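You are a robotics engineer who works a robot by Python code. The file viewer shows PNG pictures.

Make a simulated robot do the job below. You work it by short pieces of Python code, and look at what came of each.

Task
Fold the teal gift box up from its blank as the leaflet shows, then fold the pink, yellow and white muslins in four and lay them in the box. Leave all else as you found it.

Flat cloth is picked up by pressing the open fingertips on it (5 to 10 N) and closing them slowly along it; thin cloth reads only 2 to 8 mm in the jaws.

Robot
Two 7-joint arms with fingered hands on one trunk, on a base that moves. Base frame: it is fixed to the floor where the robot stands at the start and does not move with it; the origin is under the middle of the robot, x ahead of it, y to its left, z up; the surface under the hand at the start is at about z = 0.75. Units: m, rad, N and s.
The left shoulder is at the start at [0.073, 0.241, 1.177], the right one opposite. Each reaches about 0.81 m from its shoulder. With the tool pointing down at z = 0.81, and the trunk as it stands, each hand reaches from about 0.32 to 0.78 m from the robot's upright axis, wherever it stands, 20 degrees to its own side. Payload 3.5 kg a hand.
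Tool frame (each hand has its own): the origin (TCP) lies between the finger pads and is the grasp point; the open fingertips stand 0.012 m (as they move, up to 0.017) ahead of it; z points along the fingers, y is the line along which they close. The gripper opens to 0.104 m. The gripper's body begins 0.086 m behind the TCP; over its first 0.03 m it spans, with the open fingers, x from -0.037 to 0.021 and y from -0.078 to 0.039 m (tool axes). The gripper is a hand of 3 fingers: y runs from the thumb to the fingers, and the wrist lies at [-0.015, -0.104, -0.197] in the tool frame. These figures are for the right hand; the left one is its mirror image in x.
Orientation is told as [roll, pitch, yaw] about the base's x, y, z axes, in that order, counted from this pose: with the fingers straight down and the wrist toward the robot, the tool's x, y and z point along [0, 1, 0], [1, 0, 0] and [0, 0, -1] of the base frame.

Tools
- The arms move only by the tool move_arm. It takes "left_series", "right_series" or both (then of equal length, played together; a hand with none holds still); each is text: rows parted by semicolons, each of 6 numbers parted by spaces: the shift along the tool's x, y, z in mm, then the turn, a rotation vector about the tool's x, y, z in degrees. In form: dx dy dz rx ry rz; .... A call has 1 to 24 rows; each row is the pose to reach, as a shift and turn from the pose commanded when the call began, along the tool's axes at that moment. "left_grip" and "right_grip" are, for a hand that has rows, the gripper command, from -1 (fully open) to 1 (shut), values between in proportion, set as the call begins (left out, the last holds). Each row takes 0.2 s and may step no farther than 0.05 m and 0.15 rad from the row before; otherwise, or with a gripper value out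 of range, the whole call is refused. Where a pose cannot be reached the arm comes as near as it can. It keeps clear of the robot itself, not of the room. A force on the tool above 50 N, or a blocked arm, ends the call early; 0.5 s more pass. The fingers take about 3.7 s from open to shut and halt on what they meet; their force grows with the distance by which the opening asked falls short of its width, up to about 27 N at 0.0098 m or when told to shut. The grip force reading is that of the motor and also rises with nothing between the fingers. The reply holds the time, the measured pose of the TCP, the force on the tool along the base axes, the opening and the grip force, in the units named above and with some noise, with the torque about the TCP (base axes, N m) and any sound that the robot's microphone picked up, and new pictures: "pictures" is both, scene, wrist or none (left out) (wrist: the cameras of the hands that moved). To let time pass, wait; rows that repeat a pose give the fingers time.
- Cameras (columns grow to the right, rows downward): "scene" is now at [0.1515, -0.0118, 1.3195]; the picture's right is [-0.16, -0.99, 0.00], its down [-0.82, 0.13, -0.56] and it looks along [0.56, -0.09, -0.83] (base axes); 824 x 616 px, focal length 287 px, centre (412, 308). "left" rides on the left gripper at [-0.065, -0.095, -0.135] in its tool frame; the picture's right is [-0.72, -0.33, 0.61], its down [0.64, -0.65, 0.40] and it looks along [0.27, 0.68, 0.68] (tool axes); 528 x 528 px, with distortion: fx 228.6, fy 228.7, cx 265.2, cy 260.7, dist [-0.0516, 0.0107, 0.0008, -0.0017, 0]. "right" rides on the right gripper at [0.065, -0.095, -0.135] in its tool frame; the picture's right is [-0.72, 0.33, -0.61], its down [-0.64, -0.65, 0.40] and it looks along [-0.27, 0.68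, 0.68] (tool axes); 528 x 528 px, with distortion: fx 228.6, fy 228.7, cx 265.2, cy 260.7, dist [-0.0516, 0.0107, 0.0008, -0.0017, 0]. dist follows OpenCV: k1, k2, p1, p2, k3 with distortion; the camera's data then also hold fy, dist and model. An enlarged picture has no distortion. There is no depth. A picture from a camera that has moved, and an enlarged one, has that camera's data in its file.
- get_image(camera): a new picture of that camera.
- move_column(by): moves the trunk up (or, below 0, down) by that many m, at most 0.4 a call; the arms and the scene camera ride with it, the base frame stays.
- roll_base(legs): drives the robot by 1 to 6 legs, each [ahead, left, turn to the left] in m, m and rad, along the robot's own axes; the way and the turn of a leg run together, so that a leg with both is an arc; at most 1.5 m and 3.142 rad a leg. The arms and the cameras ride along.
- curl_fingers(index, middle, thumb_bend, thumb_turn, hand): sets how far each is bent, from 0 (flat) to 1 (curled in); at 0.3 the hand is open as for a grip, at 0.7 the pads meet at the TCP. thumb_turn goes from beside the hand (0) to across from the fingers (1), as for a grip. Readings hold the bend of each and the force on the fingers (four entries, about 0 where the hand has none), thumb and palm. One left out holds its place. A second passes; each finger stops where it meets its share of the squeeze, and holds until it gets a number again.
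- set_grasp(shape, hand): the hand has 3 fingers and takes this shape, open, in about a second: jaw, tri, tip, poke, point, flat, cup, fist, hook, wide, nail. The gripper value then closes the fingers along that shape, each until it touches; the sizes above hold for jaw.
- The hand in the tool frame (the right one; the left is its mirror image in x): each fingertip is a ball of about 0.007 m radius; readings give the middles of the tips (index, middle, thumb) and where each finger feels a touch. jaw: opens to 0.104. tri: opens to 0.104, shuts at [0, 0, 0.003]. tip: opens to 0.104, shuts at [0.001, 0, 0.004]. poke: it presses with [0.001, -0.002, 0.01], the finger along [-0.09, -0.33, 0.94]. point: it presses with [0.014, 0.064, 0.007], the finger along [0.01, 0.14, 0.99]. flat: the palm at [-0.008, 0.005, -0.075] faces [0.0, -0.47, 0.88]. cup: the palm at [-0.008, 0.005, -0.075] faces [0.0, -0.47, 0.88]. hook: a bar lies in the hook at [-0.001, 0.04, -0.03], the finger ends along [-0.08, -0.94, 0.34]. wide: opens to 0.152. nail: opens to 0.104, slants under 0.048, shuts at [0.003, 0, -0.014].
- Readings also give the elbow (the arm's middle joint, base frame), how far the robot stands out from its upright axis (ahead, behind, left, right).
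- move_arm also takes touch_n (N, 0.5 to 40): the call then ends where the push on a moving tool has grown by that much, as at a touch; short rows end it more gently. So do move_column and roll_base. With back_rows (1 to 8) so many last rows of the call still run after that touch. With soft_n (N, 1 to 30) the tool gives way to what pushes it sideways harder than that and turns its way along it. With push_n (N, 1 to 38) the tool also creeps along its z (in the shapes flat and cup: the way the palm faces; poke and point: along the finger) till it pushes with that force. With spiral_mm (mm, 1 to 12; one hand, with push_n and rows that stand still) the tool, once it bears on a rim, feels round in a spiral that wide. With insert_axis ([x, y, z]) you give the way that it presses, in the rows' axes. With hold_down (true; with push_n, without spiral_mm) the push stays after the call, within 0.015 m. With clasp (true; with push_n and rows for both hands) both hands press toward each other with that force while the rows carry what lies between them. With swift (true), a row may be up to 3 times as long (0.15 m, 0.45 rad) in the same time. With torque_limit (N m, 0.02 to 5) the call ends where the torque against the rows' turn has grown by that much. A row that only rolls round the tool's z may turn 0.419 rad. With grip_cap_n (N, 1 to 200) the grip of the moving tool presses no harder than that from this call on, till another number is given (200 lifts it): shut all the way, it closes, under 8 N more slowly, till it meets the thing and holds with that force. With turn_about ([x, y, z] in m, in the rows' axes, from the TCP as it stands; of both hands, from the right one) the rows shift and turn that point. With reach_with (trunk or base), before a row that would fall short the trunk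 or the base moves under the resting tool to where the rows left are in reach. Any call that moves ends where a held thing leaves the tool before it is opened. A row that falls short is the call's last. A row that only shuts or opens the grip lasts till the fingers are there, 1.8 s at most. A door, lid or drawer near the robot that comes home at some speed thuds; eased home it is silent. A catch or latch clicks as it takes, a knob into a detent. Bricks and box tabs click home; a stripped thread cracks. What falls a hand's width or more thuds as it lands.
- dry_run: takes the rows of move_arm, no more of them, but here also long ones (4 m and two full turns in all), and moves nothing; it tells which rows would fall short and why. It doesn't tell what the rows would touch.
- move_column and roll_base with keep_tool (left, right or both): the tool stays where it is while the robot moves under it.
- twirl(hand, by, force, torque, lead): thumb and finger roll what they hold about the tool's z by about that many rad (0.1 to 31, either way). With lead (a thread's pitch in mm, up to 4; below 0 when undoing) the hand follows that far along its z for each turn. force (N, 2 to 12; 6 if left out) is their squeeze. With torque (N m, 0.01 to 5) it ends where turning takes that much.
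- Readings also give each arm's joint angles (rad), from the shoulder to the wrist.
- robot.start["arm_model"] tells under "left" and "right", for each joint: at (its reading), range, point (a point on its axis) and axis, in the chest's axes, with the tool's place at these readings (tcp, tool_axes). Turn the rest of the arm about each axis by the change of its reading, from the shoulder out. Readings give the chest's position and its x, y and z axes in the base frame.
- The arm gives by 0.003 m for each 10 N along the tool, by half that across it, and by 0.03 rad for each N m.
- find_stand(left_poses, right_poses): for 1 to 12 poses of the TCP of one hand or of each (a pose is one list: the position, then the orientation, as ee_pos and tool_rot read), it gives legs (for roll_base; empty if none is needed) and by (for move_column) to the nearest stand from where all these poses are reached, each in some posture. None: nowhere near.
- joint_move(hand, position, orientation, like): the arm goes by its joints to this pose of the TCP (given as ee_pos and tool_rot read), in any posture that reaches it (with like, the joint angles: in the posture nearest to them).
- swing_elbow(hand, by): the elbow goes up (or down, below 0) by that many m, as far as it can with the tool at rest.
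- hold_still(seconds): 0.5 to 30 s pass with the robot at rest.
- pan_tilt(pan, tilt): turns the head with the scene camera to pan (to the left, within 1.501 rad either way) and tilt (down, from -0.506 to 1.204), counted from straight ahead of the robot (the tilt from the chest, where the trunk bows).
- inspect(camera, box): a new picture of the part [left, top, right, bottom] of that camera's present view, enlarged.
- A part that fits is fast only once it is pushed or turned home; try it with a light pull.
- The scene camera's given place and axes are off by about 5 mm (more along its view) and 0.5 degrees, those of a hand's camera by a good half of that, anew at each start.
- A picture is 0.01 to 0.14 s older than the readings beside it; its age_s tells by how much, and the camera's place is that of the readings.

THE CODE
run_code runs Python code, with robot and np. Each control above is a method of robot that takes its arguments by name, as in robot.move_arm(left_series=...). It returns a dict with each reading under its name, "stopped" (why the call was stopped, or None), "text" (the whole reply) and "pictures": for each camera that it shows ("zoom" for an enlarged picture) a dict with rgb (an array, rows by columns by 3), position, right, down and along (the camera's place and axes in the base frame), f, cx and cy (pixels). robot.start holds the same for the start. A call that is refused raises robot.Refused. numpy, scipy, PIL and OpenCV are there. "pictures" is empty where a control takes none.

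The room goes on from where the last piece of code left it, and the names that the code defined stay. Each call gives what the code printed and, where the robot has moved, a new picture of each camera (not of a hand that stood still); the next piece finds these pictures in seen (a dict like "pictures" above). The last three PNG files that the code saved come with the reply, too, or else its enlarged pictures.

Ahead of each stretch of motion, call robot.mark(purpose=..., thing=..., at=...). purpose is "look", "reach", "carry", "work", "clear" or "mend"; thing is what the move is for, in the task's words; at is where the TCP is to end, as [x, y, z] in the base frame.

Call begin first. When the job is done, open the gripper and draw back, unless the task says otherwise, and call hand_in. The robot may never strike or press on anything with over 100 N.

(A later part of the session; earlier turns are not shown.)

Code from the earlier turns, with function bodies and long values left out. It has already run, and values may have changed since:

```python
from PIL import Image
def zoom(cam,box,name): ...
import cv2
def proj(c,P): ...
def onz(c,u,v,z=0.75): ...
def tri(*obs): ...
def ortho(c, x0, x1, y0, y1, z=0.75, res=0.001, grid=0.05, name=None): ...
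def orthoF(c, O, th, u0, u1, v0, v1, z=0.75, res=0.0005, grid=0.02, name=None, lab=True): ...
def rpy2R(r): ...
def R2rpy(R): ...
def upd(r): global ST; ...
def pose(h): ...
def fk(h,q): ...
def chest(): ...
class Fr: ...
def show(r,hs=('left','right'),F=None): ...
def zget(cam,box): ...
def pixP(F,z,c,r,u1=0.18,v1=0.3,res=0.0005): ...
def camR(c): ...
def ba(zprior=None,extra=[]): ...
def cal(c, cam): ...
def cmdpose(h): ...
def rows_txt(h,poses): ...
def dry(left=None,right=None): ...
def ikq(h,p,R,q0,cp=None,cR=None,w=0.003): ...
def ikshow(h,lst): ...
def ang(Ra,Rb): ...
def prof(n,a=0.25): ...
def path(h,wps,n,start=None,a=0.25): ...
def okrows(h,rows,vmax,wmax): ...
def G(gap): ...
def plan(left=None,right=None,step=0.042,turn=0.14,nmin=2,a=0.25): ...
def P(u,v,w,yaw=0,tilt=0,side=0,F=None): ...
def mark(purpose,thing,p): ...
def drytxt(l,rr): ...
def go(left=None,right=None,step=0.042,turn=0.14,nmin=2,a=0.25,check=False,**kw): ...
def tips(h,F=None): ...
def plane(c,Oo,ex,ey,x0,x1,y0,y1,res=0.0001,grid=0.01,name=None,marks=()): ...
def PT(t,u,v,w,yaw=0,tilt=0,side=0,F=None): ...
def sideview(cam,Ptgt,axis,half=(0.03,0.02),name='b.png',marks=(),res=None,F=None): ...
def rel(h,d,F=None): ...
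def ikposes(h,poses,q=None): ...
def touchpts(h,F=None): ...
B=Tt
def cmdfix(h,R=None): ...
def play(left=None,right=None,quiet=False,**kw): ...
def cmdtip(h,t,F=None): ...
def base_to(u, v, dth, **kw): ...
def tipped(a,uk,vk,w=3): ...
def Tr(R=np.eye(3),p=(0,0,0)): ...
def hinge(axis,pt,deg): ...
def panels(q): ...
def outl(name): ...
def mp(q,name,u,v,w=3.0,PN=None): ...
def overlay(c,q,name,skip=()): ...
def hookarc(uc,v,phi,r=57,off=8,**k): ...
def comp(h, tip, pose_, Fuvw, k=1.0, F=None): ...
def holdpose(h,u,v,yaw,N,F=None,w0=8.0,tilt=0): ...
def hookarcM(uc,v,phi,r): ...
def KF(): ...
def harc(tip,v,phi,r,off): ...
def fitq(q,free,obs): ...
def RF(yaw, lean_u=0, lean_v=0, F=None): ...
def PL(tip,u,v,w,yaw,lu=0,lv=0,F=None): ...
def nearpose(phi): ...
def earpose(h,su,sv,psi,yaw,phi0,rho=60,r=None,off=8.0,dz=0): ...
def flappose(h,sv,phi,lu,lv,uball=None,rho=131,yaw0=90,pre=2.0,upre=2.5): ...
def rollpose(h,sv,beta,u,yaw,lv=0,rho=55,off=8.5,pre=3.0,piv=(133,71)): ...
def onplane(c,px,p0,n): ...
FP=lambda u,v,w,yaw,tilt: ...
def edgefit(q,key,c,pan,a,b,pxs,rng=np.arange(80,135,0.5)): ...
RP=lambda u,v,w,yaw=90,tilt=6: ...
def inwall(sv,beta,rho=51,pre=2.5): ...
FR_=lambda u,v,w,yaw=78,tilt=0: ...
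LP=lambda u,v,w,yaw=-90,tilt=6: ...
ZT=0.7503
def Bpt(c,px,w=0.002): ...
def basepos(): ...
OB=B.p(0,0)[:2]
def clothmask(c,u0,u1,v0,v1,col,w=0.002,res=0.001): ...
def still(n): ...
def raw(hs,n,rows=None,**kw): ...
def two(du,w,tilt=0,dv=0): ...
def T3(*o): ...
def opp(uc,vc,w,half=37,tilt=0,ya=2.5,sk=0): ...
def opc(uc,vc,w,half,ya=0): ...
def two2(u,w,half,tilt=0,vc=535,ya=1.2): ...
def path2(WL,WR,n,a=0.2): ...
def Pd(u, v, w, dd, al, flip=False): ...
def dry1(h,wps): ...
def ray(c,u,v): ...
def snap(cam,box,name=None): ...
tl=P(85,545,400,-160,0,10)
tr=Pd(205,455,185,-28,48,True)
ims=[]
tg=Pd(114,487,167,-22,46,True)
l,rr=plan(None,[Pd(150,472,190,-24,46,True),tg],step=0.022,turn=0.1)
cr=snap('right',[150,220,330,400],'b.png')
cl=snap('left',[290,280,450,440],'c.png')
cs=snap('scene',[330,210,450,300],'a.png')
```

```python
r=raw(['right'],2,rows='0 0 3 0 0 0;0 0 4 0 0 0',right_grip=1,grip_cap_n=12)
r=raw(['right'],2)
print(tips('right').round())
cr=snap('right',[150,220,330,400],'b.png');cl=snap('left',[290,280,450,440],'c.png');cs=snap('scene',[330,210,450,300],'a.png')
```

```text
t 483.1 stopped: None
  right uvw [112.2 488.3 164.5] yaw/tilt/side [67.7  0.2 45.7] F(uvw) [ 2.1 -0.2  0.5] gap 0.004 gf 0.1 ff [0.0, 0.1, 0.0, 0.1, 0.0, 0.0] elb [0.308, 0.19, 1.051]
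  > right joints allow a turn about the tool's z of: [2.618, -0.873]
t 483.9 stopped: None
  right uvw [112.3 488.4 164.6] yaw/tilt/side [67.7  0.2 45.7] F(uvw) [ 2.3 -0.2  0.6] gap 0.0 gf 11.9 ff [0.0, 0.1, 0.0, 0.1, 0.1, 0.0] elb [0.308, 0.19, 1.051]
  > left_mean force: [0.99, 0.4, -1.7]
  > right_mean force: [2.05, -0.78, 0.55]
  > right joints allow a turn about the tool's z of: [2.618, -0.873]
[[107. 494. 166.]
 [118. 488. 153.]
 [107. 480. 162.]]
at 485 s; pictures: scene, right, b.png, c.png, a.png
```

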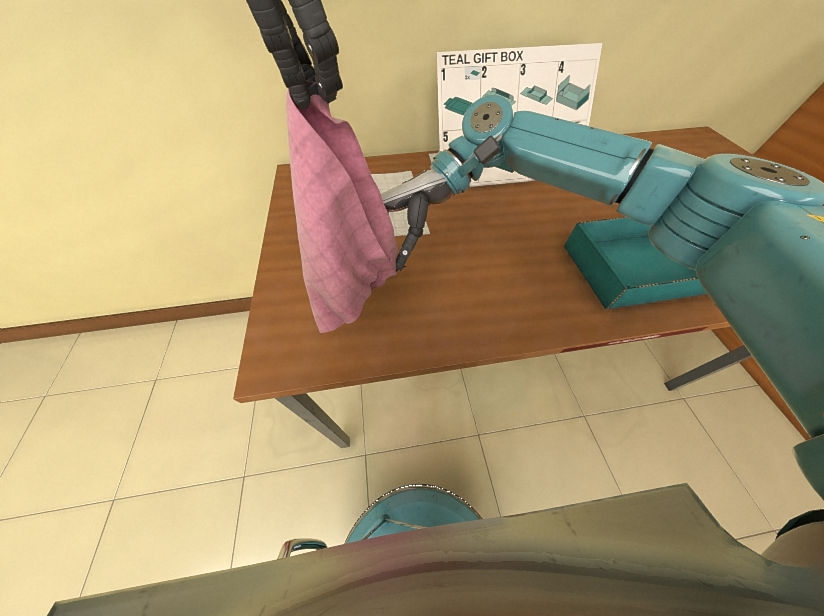

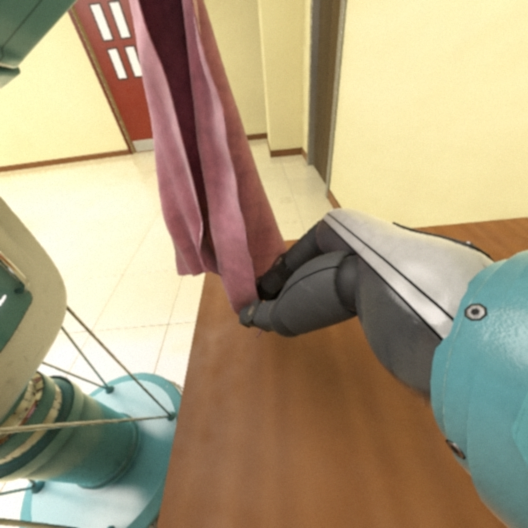

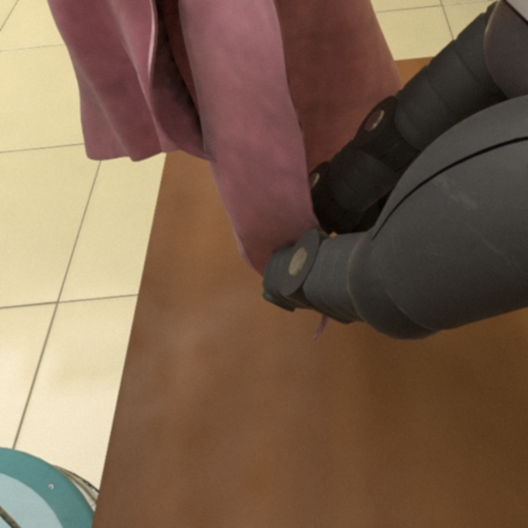

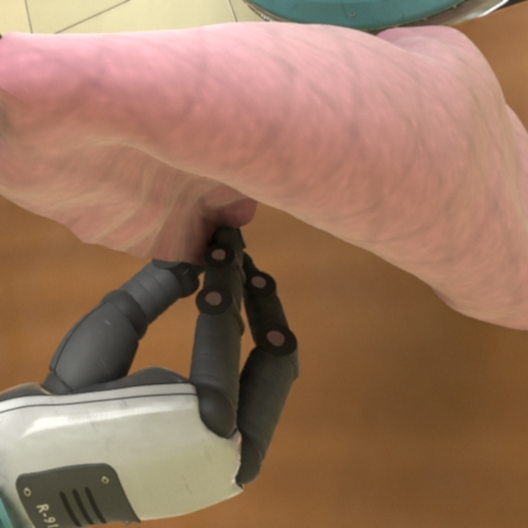

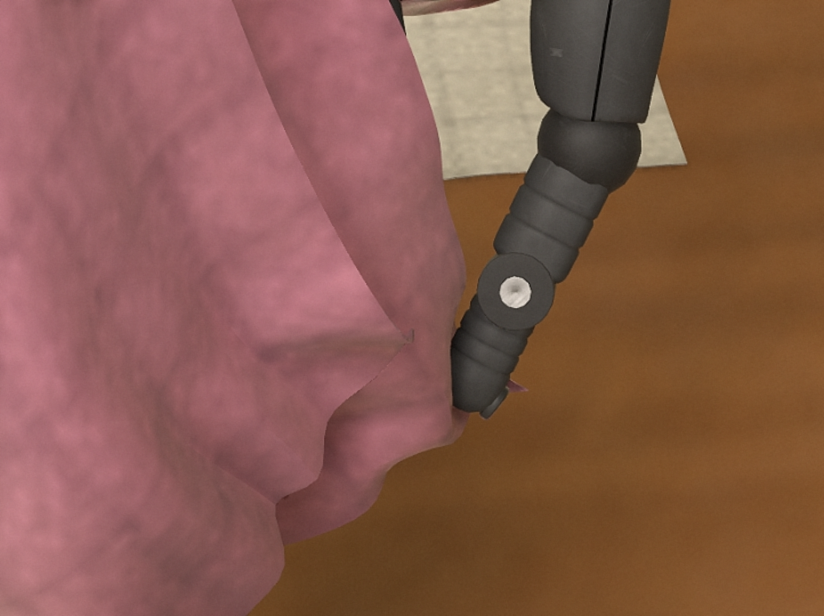

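```python
cmdfix('right',pose('right')[1])
WL=[P(120,595,365,-135,8,10),P(200,670,310,-100,20,5)]
WR=[Pd(150,455,215,-45,25,True),P(200,432,310,5,0,-15)]
mark('mend','pink muslin',WR[-1])
l,rr=path2(WL,WR,14,a=0.3)
print(okrows('left',l,.05,.15),okrows('right',rr,.05,.15),drytxt(l,rr)[:250])
print([int(np.linalg.norm(a[0]-b[0])*1000) for a,b in zip(l,rr)])
assert 'every row is in reach' in drytxt(l,rr)
r=play(l,rr)
cs=snap('scene',[190,100,510,340],'a.png')
```

```text
True True every row is in reach
left fingertips at the last pose, as now bent (base frame): [[0.663, 0.605, 1.057], [0.679, 0.591, 1.058], [0.676, 0.603, 1.055]]
right fingertips at the last pose, as now bent (base frame): [[0.596, 0.38, 1.055], [0.592, 0.364,
[240, 234, 225, 216, 209, 205, 204, 206, 211, 218, 225, 232, 236, 238]
t 488.0 stopped: None
  left uvw [199.6 670.2 310. ] yaw/tilt/side [-99.6  20.    5.3] F(uvw) [ 0.5 -0.2 -2.3] gap 0.0 gf 12.0 ff [0.0, 0.0, 0.0, 0.1, 0.0, 0.0] elb [0.538, 0.914, 1.129]
  right uvw [201.2 433.1 309.9] yaw/tilt/side [  5.1  -0.1 -14.8] F(uvw) [-0.2  1.5  0.2] gap 0.0 gf 11.8 ff [0.0, 0.0, 0.0, 0.0, 0.0, 0.0] elb [0.294, 0.252, 1.266]
  > left joints allow a turn about the tool's z of: [0.524, -3.84]
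  > right joints allow a turn about the tool's z of: [1.571, -1.92]
at 488 s; pictures: scene, right, left, a.png
```

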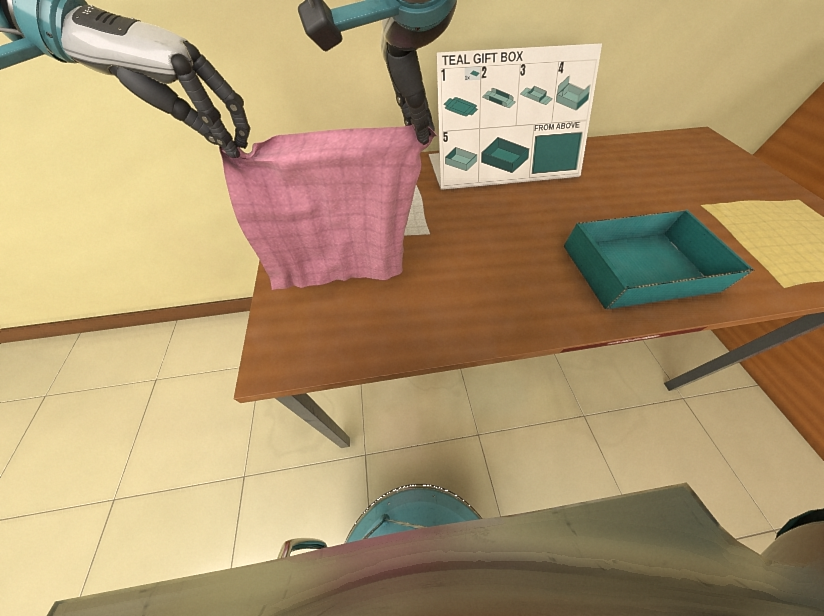

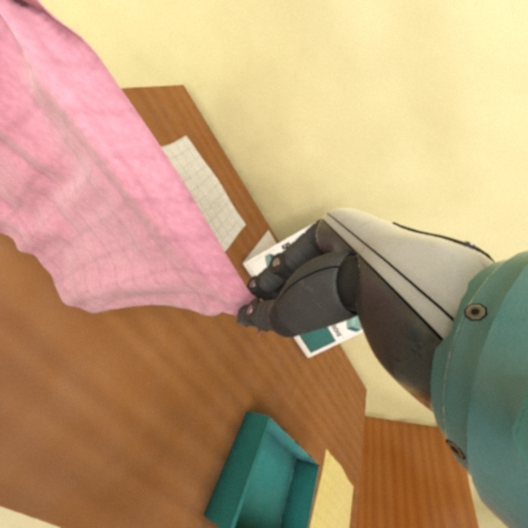

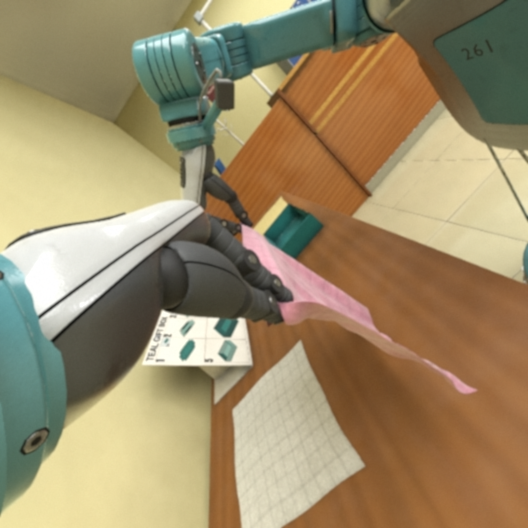

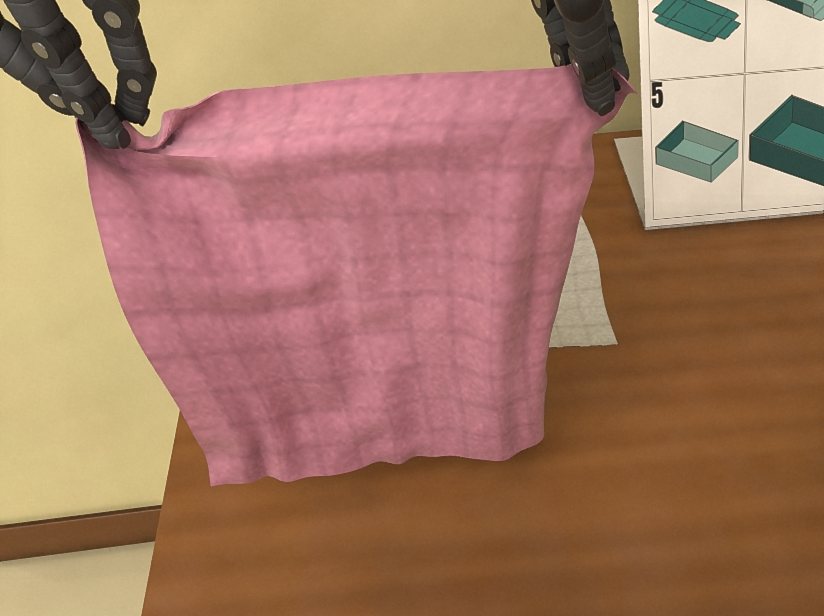

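```python
cl=snap('left',[400,320,528,448]);l0=robot.get_image(camera='left')['pictures']['left']
print('A',T3((cs,211,486),(cal(l0,'left'),476,391)))
def LR(u,w,yl=-95,tl=22,sr=-15,vl=676,vr=434,dul=0): return P(u+dul,vl,w,yl,tl,3),P(u,vr,w,4,0,sr)
W=[LR(270,305),LR(292,285),LR(262,240),LR(200,185),LR(140,135)]
mark('work','pink muslin',W[-1][1])
l,rr=path2([w[0] for w in W],[w[1] for w in W],17,a=0.25)
print(okrows('left',l,.05,.15),okrows('right',rr,.05,.15),drytxt(l,rr)[:350])
for x in l: print(np.round(B.inv(x[0])*1000),end='')
```

```text
A (array([150.7, 703.3,  89.5]), array([0.5, 0.5]))
True True left hand would fall short: row 5, 6, 7 (row 5: the arm is stretched; short by 0.008 m and 0.017 rad; another posture of the arm reaches the last pose; with reach_with the robot looks for a place from which the rows are in reach)
left fingertips at the last pose, as now bent (base frame): [[0.609, 0.629, 0.882], [0.625, 0.617, 0.883], [0.621, 0.629
[205. 671. 310.][217. 672. 310.][233. 674. 309.][254. 675. 307.][274. 676. 304.][292. 676. 286.][284. 676. 267.][268. 676. 247.][252. 676. 229.][234. 676. 213.][216. 676. 198.][198. 676. 183.][180. 676. 168.][164. 676. 154.][152. 676. 144.][144. 676. 138.][140. 676. 135.]
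at 489 s; pictures: scene, 946_zoom.png
```

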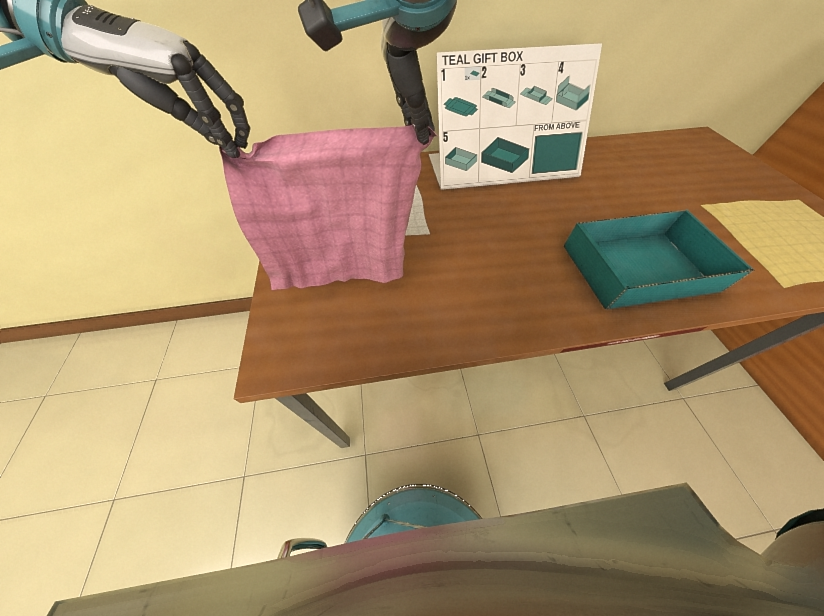

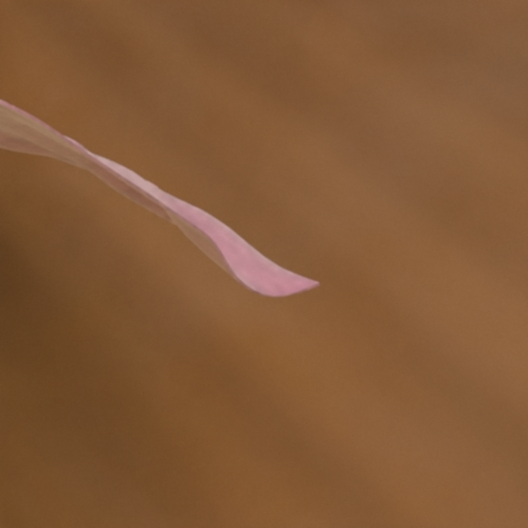

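```python
cs=snap('scene',[245,215,425,320],'a.png');cl=snap('left',[300,270,500,470],'b.png');cr=snap('right',[0,180,200,380],'c.png')
```

```text
at 489 s; pictures: a.png, b.png, c.png
```

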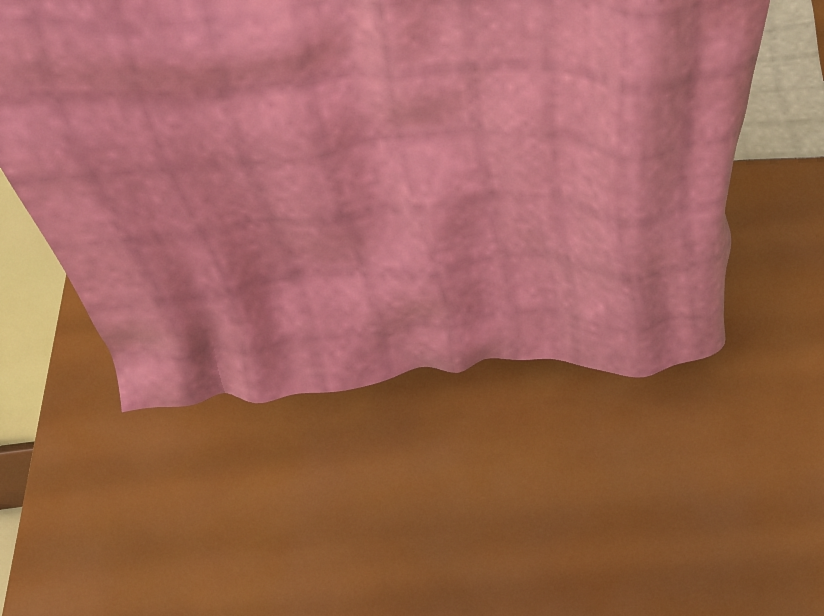

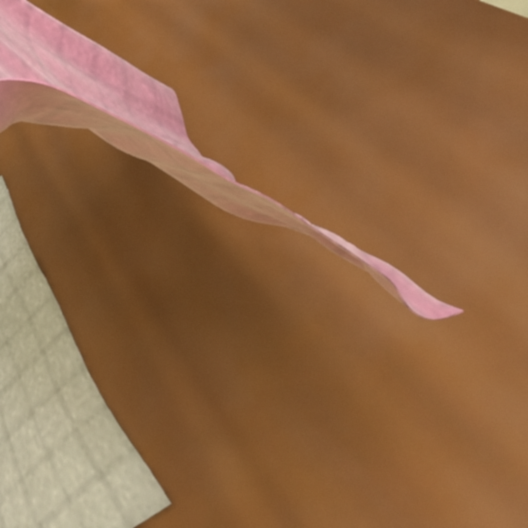

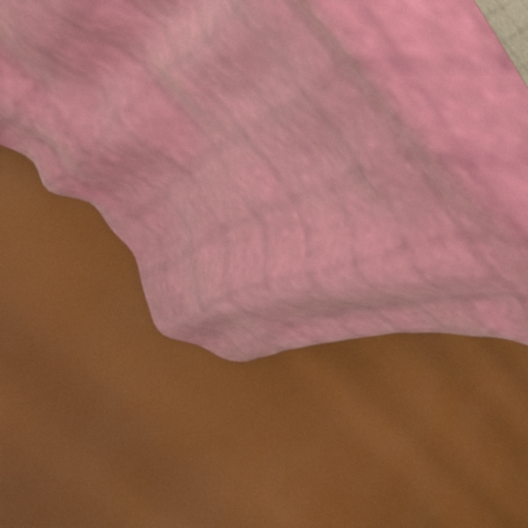

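```python
print('A',T3((cs,122,411),(cl,463,311)))
print(T3((cs,640,377),(cr,165,335)),T3((cs,724,347),(cr,240,361)),T3((cs,455,372),(cr,50,190)),T3((cs,640,377),(cl,175,92)))
c=snap('scene',[210,110,450,300]);im=c['rgb']
g=cv2.cvtColor(im,cv2.COLOR_RGB2GRAY).astype(float)
hp=cv2.GaussianBlur(g,(0,0),1.3)-cv2.GaussianBlur(g,(0,0),6)
Image.fromarray(np.clip(128+hp*22,0,255).astype(np.uint8)).save('b.png');Image.fromarray(im).save('a.png')
```

```text
A (array([148.6, 703.2,  89.8]), array([0.9, 0.9]))
(array([161.3, 503.7,  57.4]), array([0.9, 0.9])) (array([173.6, 469. ,  54.9]), array([2., 2.])) (array([175.3, 581. ,  58.6]), array([0.4, 0.4])) (array([162.3, 505.3,  54.2]), array([1.4, 1.4]))
at 489 s; pictures: b.png, a.png
```

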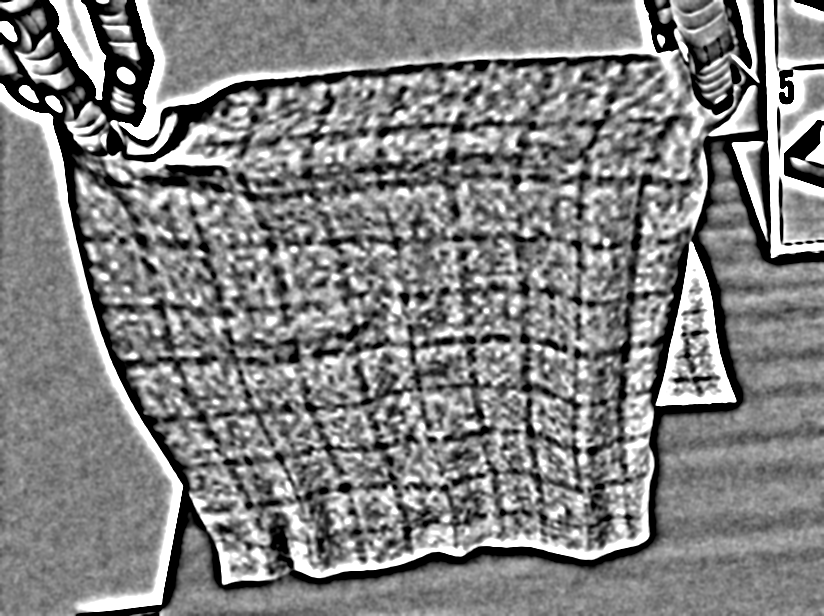

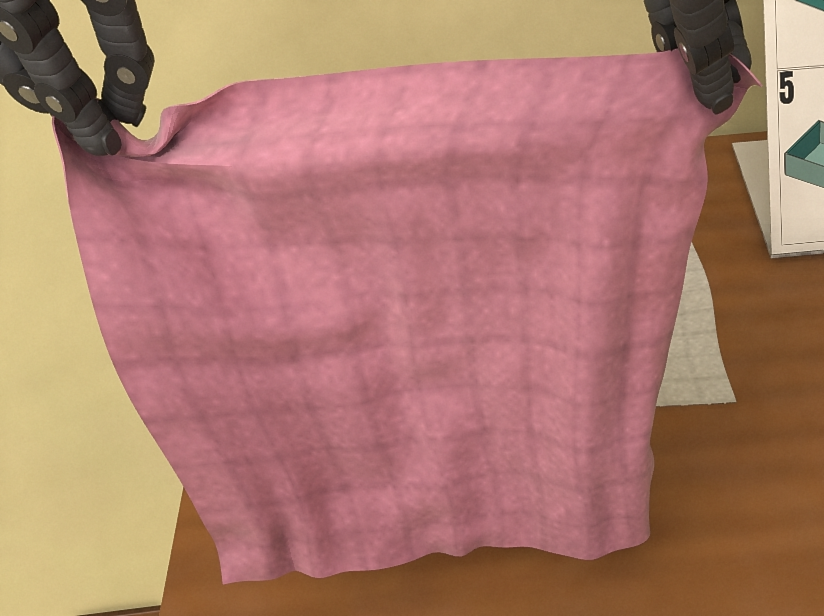

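```python
def LR(u,w,dw=-24,yl=-85,tl=25,sr=-15,vl=672,vr=430): return P(u,vl,w+dw,yl,tl,3),P(u,vr,w,4,0,sr)
W=[LR(258,302,-15),LR(284,280),LR(250,243),LR(170,190),LR(75,140)]
mark('work','pink muslin',W[-1][1])
l,rr=path2([w[0] for w in W],[w[1] for w in W],20,a=0.25)
print(okrows('left',l,.05,.15),okrows('right',rr,.05,.15),drytxt(l,rr)[:350])
assert 'every row is in reach' in drytxt(l,rr)
r=play(l,rr)
cs=snap('scene',[190,170,490,395],'a.png')
```

```text
True True every row is in reach
left fingertips at the last pose, as now bent (base frame): [[0.546, 0.645, 0.863], [0.564, 0.636, 0.864], [0.557, 0.647, 0.861]]
right fingertips at the last pose, as now bent (base frame): [[0.478, 0.424, 0.884], [0.472, 0.406, 0.889], [0.465, 0.42, 0.886]]
t 493.4 stopped: None
  left uvw [ 74.6 671.5 115.4] yaw/tilt/side [-84.8  24.8   3.4] F(uvw) [ 0.9  0.8 -3. ] gap 0.0 gf 11.9 ff [0.1, 0.0, 0.1, 0.0, 0.0, 0.0] elb [0.458, 1.053, 1.048]
  right uvw [ 75.5 430.4 140.5] yaw/tilt/side [  4.1  -0.4 -14.8] F(uvw) [0.  0.9 0.6] gap 0.0 gf 11.7 ff [0.0, 0.1, 0.1, 0.0, 0.0, 0.0] elb [0.318, 0.243, 1.221]
  > left joints allow a turn about the tool's z of: [2.793, -0.349]
  > right joints allow a turn about the tool's z of: [1.92, -4.189]
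at 494 s; pictures: scene, right, left, a.png
```

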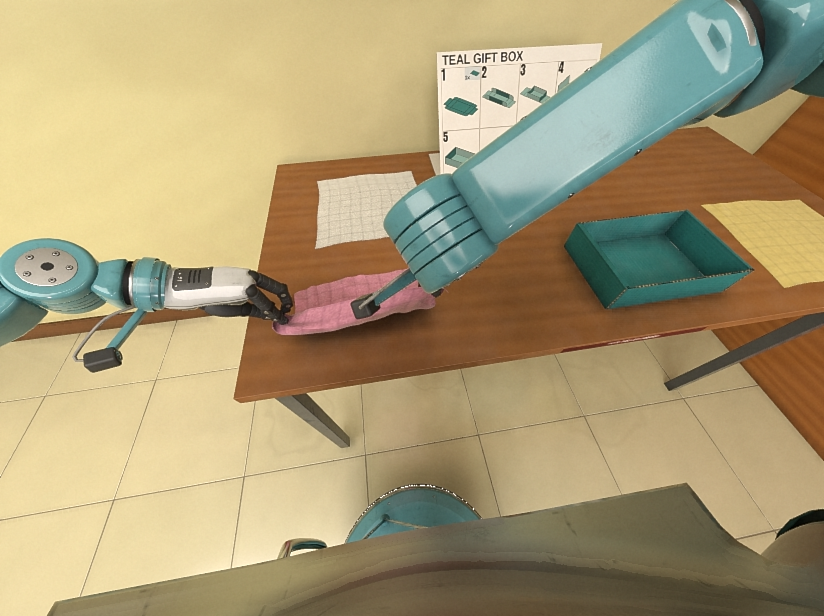

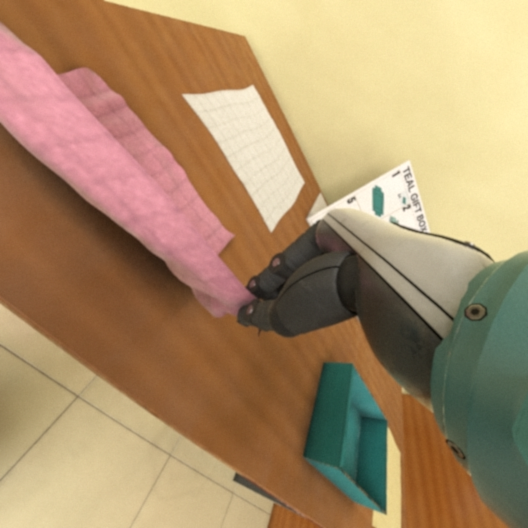

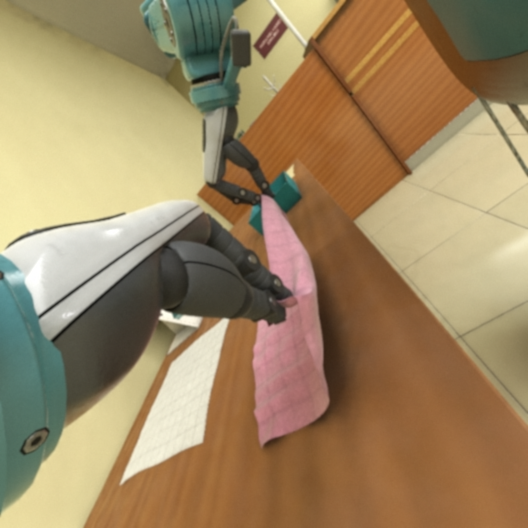

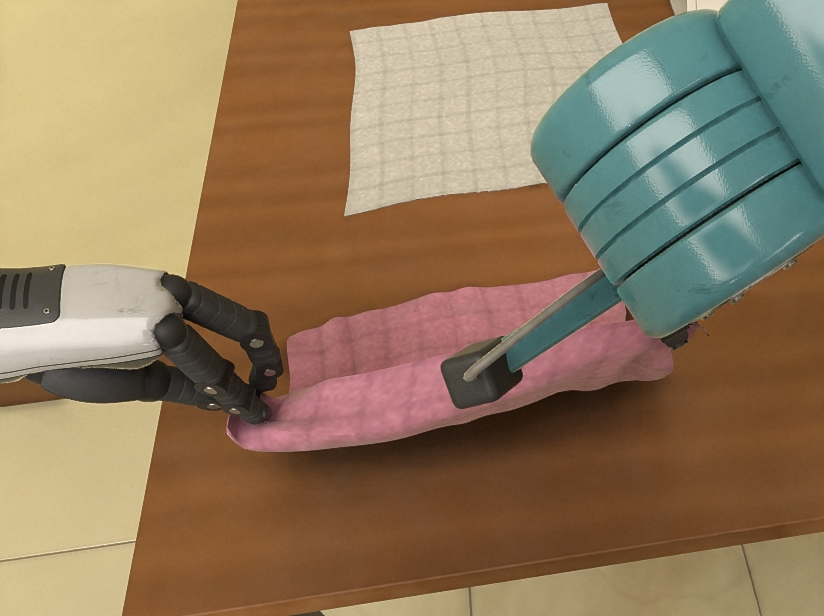

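```python
cs=snap('scene',[265,245,445,345]);orthoF(cs,OB,B.th,0.06,0.28,0.40,0.74,z=ZT+0.002,res=0.0004,name='a.png')
cl=snap('left',[200,300,370,470],'b.png');cr=snap('right',[40,40,280,280])
orthoF(cr,OB,B.th,0.06,0.28,0.40,0.74,z=ZT+0.002,res=0.0004,name='c.png');
```

```text
at 494 s; pictures: a.png, b.png, c.png
```

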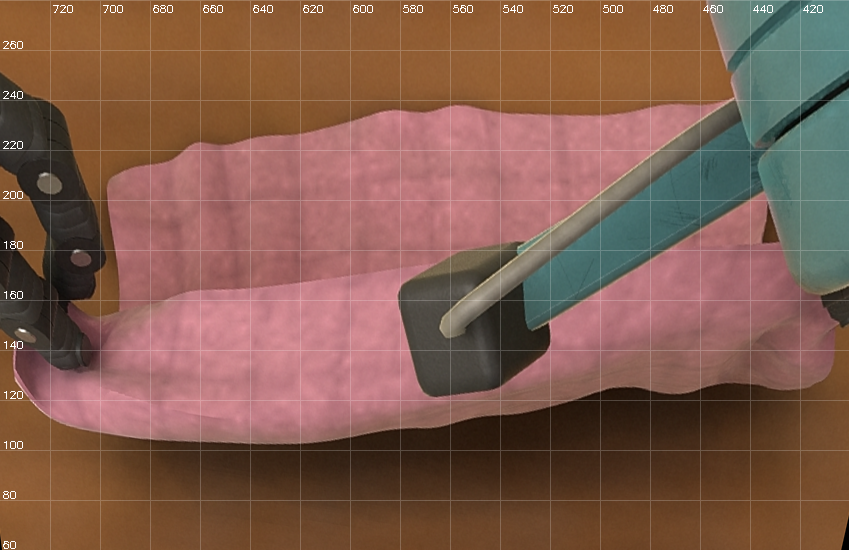

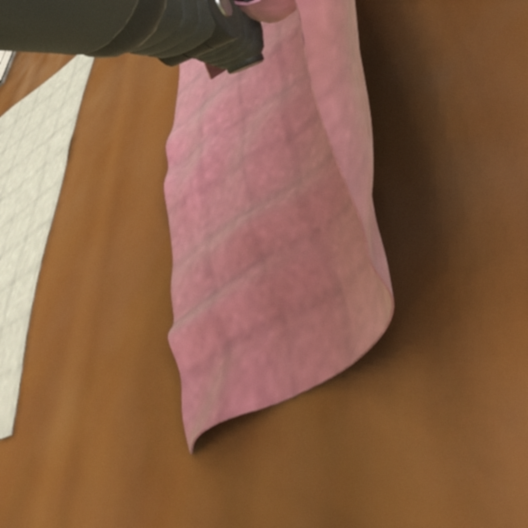

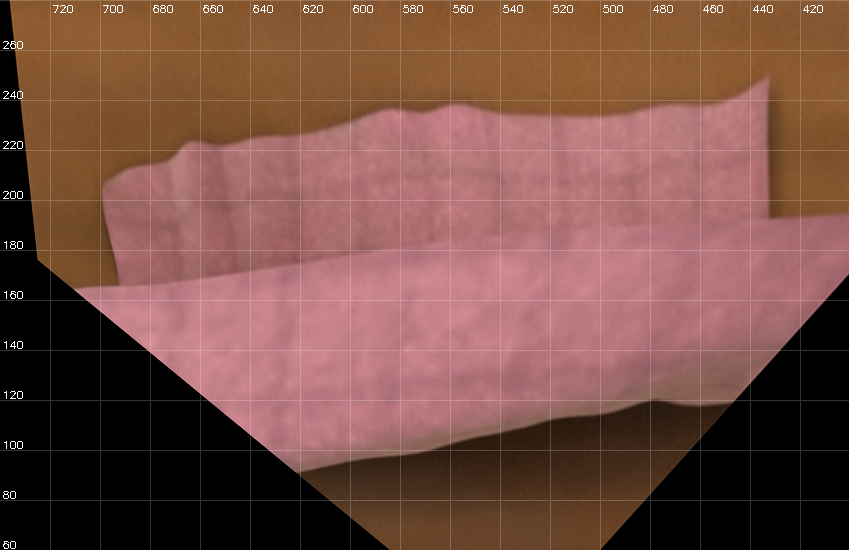

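```python
WL=[P(128,678,106,-76,32,2),P(176,684,68,-66,40,0),P(200,687,26,-60,44,0)]
WR=[P(145,436,124,4,-5,-16),P(200,442,76,5,-14,-18),P(227,445,24,5,-20,-18)]
mark('work','pink muslin',WR[-1])
l,rr=path2(WL,WR,12,a=0.3)
print(okrows('left',l,.05,.15),okrows('right',rr,.05,.15),drytxt(l,rr)[:350])
assert 'every row is in reach' in drytxt(l,rr)
r=play(l,rr)
cs=snap('scene',[265,245,445,345],'b.png');orthoF(cs,OB,B.th,0.06,0.28,0.40,0.74,z=ZT+0.005,res=0.0004,name='a.png');
```

```text
True True every row is in reach
left fingertips at the last pose, as now bent (base frame): [[0.669, 0.614, 0.774], [0.69, 0.613, 0.776], [0.68, 0.619, 0.771]]
right fingertips at the last pose, as now bent (base frame): [[0.623, 0.389, 0.767], [0.62, 0.37, 0.773], [0.612, 0.383, 0.774]]
t 496.4 stopped: None
  left uvw [199.1 686.7  26. ] yaw/tilt/side [-59.9  43.9   0.1] F(uvw) [ 1.   1.3 -4.4] gap 0.0 gf 11.5 ff [0.1, 0.0, 0.1, 0.0, 0.2, 0.0] elb [0.4329, 0.992, 0.9109]
  right uvw [227.3 445.8  23.4] yaw/tilt/side [  5.  -19.9 -17.7] F(uvw) [0.3 0.4 0.5] gap 0.0 gf 11.4 ff [0.1, 0.1, 0.0, 0.1, 0.0, 0.0] elb [0.375, 0.306, 1.09]
  > left joints allow a turn about the tool's z of: [2.269, -1.047]
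  > right joints allow a turn about the tool's z of: [0.698, -1.047]
at 497 s; pictures: scene, right, left, b.png, a.png
```

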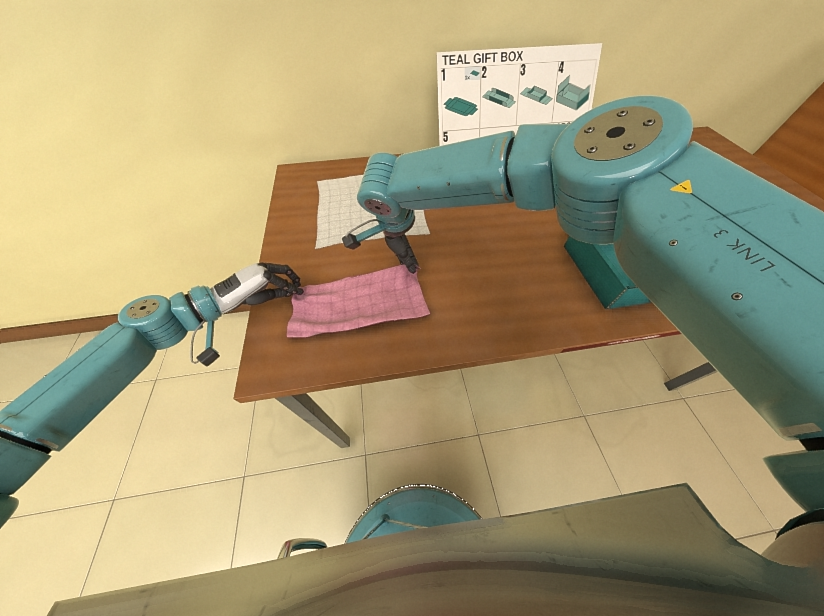

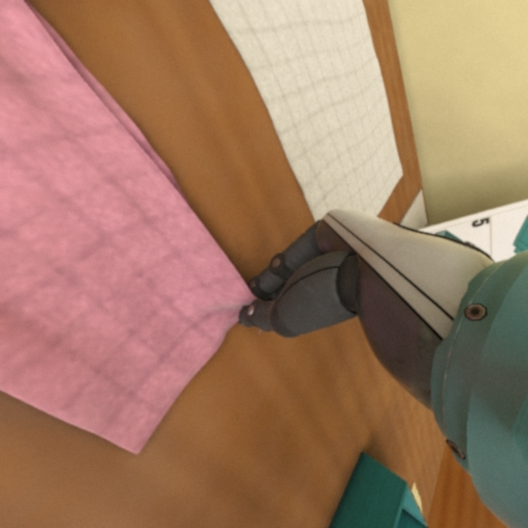

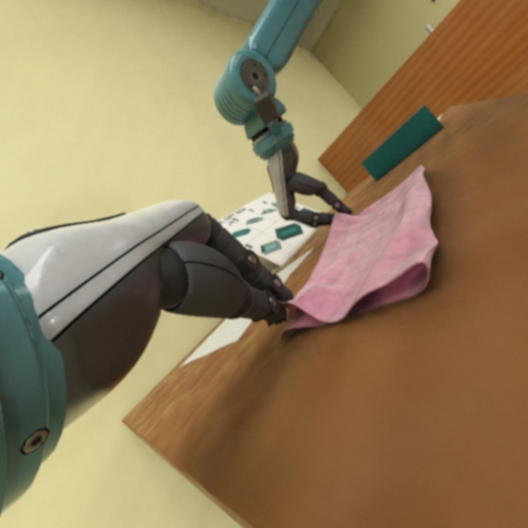

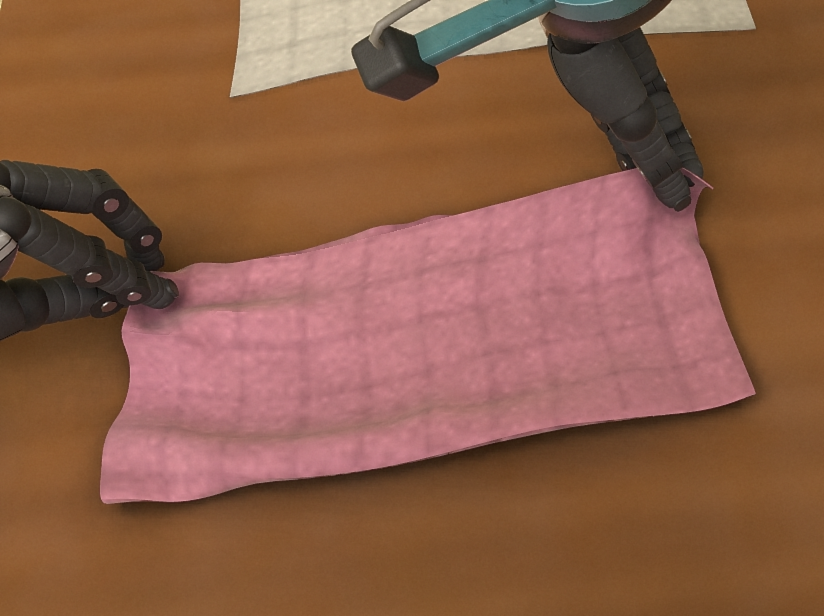

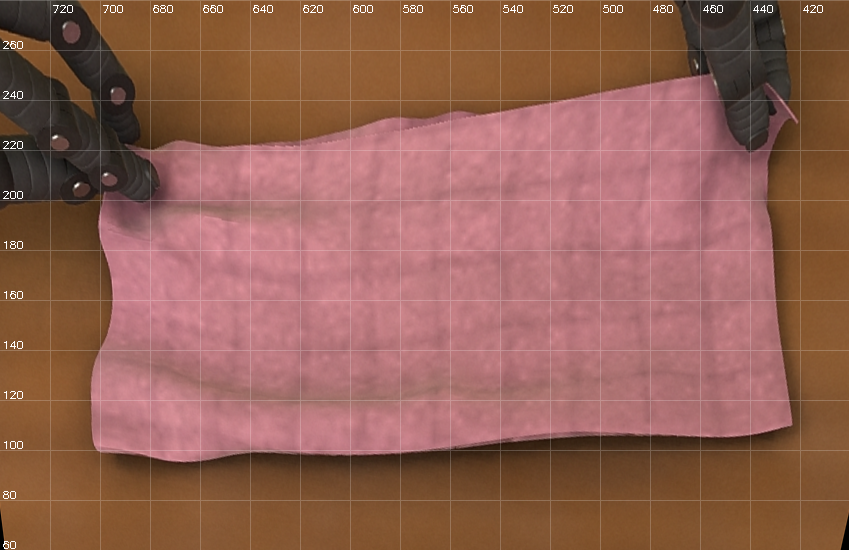

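```python
l,rr=plan([P(208,688,22,-60,44,0)],[P(232,446,18,5,-20,-18)],step=0.008)
r=play(l,rr,quiet=True)
r=raw(['left','right'],3,left_grip=G(0.016),right_grip=G(0.016))
WL=[P(208,706,27,-60,44,0),P(205,728,50,-62,38,0),P(205,725,100,-70,25,0)]
WR=[P(240,440,26,5,-20,-18),P(246,432,50,8,-16,-15),P(225,415,100,25,-8,-8)]
mark('clear','pink muslin',WR[-1])
l,rr=path2(WL,WR,8,a=0.35)
print(okrows('left',l,.05,.15),okrows('right',rr,.05,.15),drytxt(l,rr)[:100])
assert 'every row is in reach' in drytxt(l,rr)
r=play(l,rr)
cs=snap('scene',[265,245,445,345],'b.png');orthoF(cs,OB,B.th,0.06,0.28,0.40,0.74,z=ZT+0.005,res=0.0004,name='a.png');
```

```text
t 499.9 stopped: None
  left uvw [207.  688.   22.4] yaw/tilt/side [-59.9  43.9   0.1] F(uvw) [ 0.4  1.5 -4.4] gap 0.0177 gf 0.0 ff [0.1, 0.1, 0.0, 0.0, 0.1, 0.1] elb [0.437, 0.984, 0.909]
  right uvw [232.5 447.3  18.6] yaw/tilt/side [  5.  -19.8 -17.7] F(uvw) [0.8 0.9 2.5] gap 0.017 gf 0.0 ff [2.1, 0.0, 0.0, 0.0, 0.1, 0.1] elb [0.376, 0.311, 1.084]
  > left_mean force: [1.09, 1.48, -4.4]
  > right_mean force: [0.57, 0.4, 0.96]
  > right_touch: [[0.0099, 0.0144, 0.0122], -, -]
  > left joints allow a turn about the tool's z of: [2.094, -1.047]
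  > right joints allow a turn about the tool's z of: [0.698, -0.873]
True True every row is in reach
left fingertips at the last pose, as now bent (base frame): [[0.689, 0.636, 0.
t 502.0 stopped: None
  left uvw [204.8 725.3 100.1] yaw/tilt/side [-69.9  24.9   0.1] F(uvw) [ 1.3  1.5 -2.7] gap 0.0177 gf 0.1 ff [0.1, 0.0, 0.0, 0.0, 0.1, 0.0] elb [0.485, 1.0, 0.997]
  right uvw [225.9 415.4  99.2] yaw/tilt/side [25.2 -8.1 -7.8] F(uvw) [ 0.7  0.9 -0.5] gap 0.0174 gf 0.1 ff [0.0, 0.0, 0.0, 0.0, 0.1, 0.1] elb [0.317, 0.202, 1.142]
  > left joints allow a turn about the tool's z of: [2.094, -0.524]
  > right joints allow a turn about the tool's z of: [1.92, -1.396]
at 502 s; pictures: scene, right, left, b.png, a.png
```

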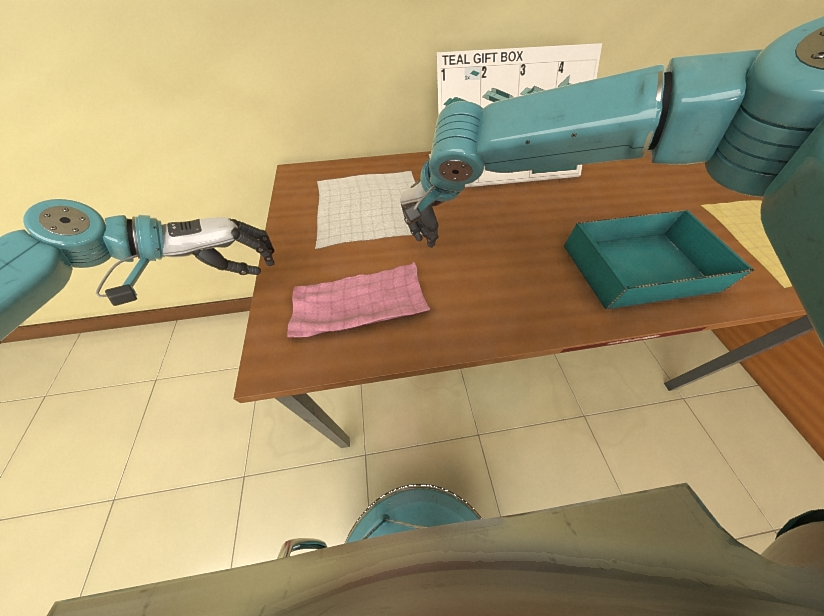

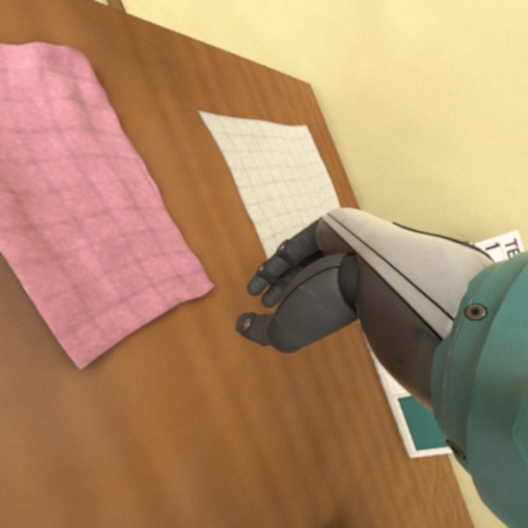

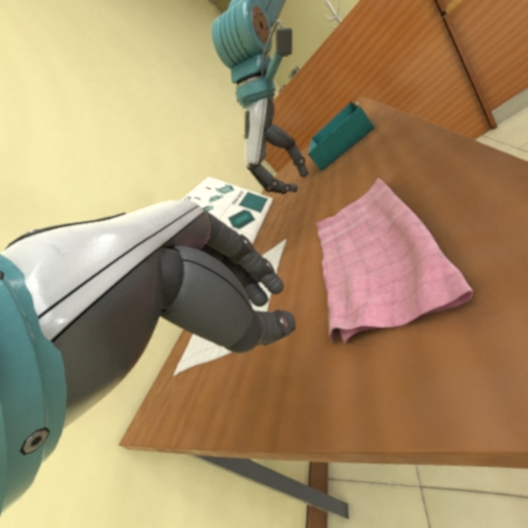

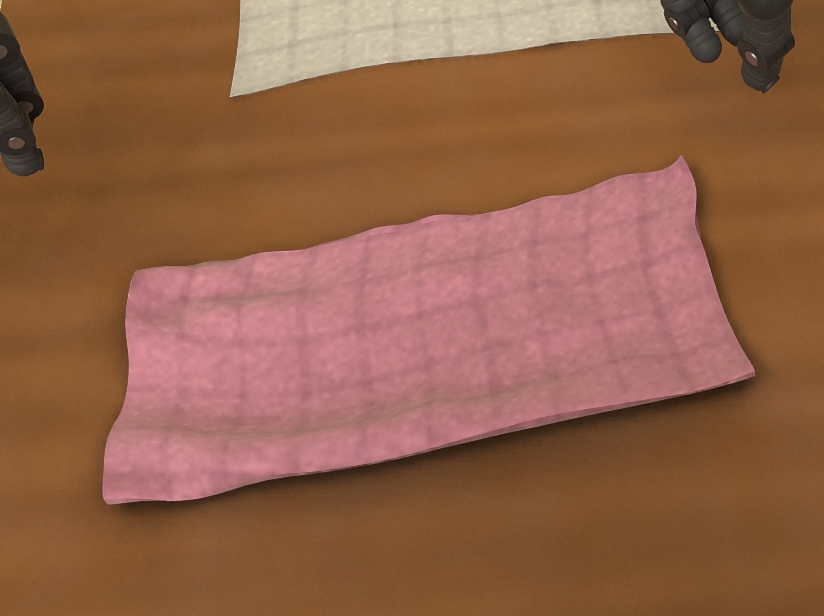

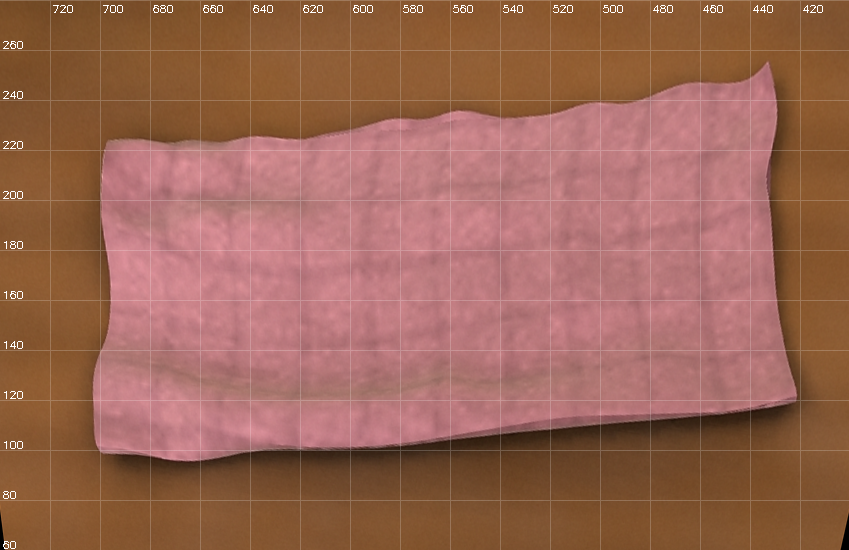

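```python
ya=4;uc,vc=167,564.5
pl,pr=opp(uc,vc,24,37,0,ya)
mark('reach','pink muslin',pr)
a,b=opp(uc,vc,60,39,0,ya)
WL=[P(207,640,95,-80,10),a,pl];WR=[P(165,490,95,65,0,0),b,pr]
l,rr=path2(WL,WR,13,a=0.3)
print(okrows('left',l,.05,.15),okrows('right',rr,.05,.15),drytxt(l,rr)[:200])
assert 'every row is in reach' in drytxt(l,rr)
r=play(l,rr,left_grip=G(0.05),right_grip=G(0.05))
print(tips('left').round(),tips('right').round())
cs=snap('scene',[265,225,465,375],'a.png')
```

```text
True True every row is in reach
left fingertips at the last pose, as now bent (base frame): [[0.632, 0.49, 0.77], [0.649, 0.485, 0.77], [0.646, 0.518, 0.771]]
right fingertips at the last pose, as now bent (bas
t 505.2 stopped: None
  left uvw [205.  566.6  24. ] yaw/tilt/side [-85.9  -0.1   0.3] F(uvw) [ 0.2 -0.  -0.6] gap 0.0493 gf 0.2 ff [0.0, 0.0, 0.0, 0.0, 0.0, 0.0] elb [0.534, 0.835, 1.0]
  right uvw [129.7 562.5  23.8] yaw/tilt/side [94.1 -0.   0.2] F(uvw) [0.4 0.1 0.4] gap 0.0487 gf 0.2 ff [0.0, 0.0, 0.0, 0.1, 0.1, 0.0] elb [0.346, 0.248, 1.038]
  > left joints allow a turn about the tool's z of: [0.524, -1.571]
  > right joints allow a turn about the tool's z of: [0.349, -0.873]
[[201. 534.  20.]
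 [218. 535.  20.]
 [203. 600.  21.]] [[121. 594.  20.]
 [138. 595.  19.]
 [132. 530.  20.]]
at 505 s; pictures: scene, right, left, a.png
```

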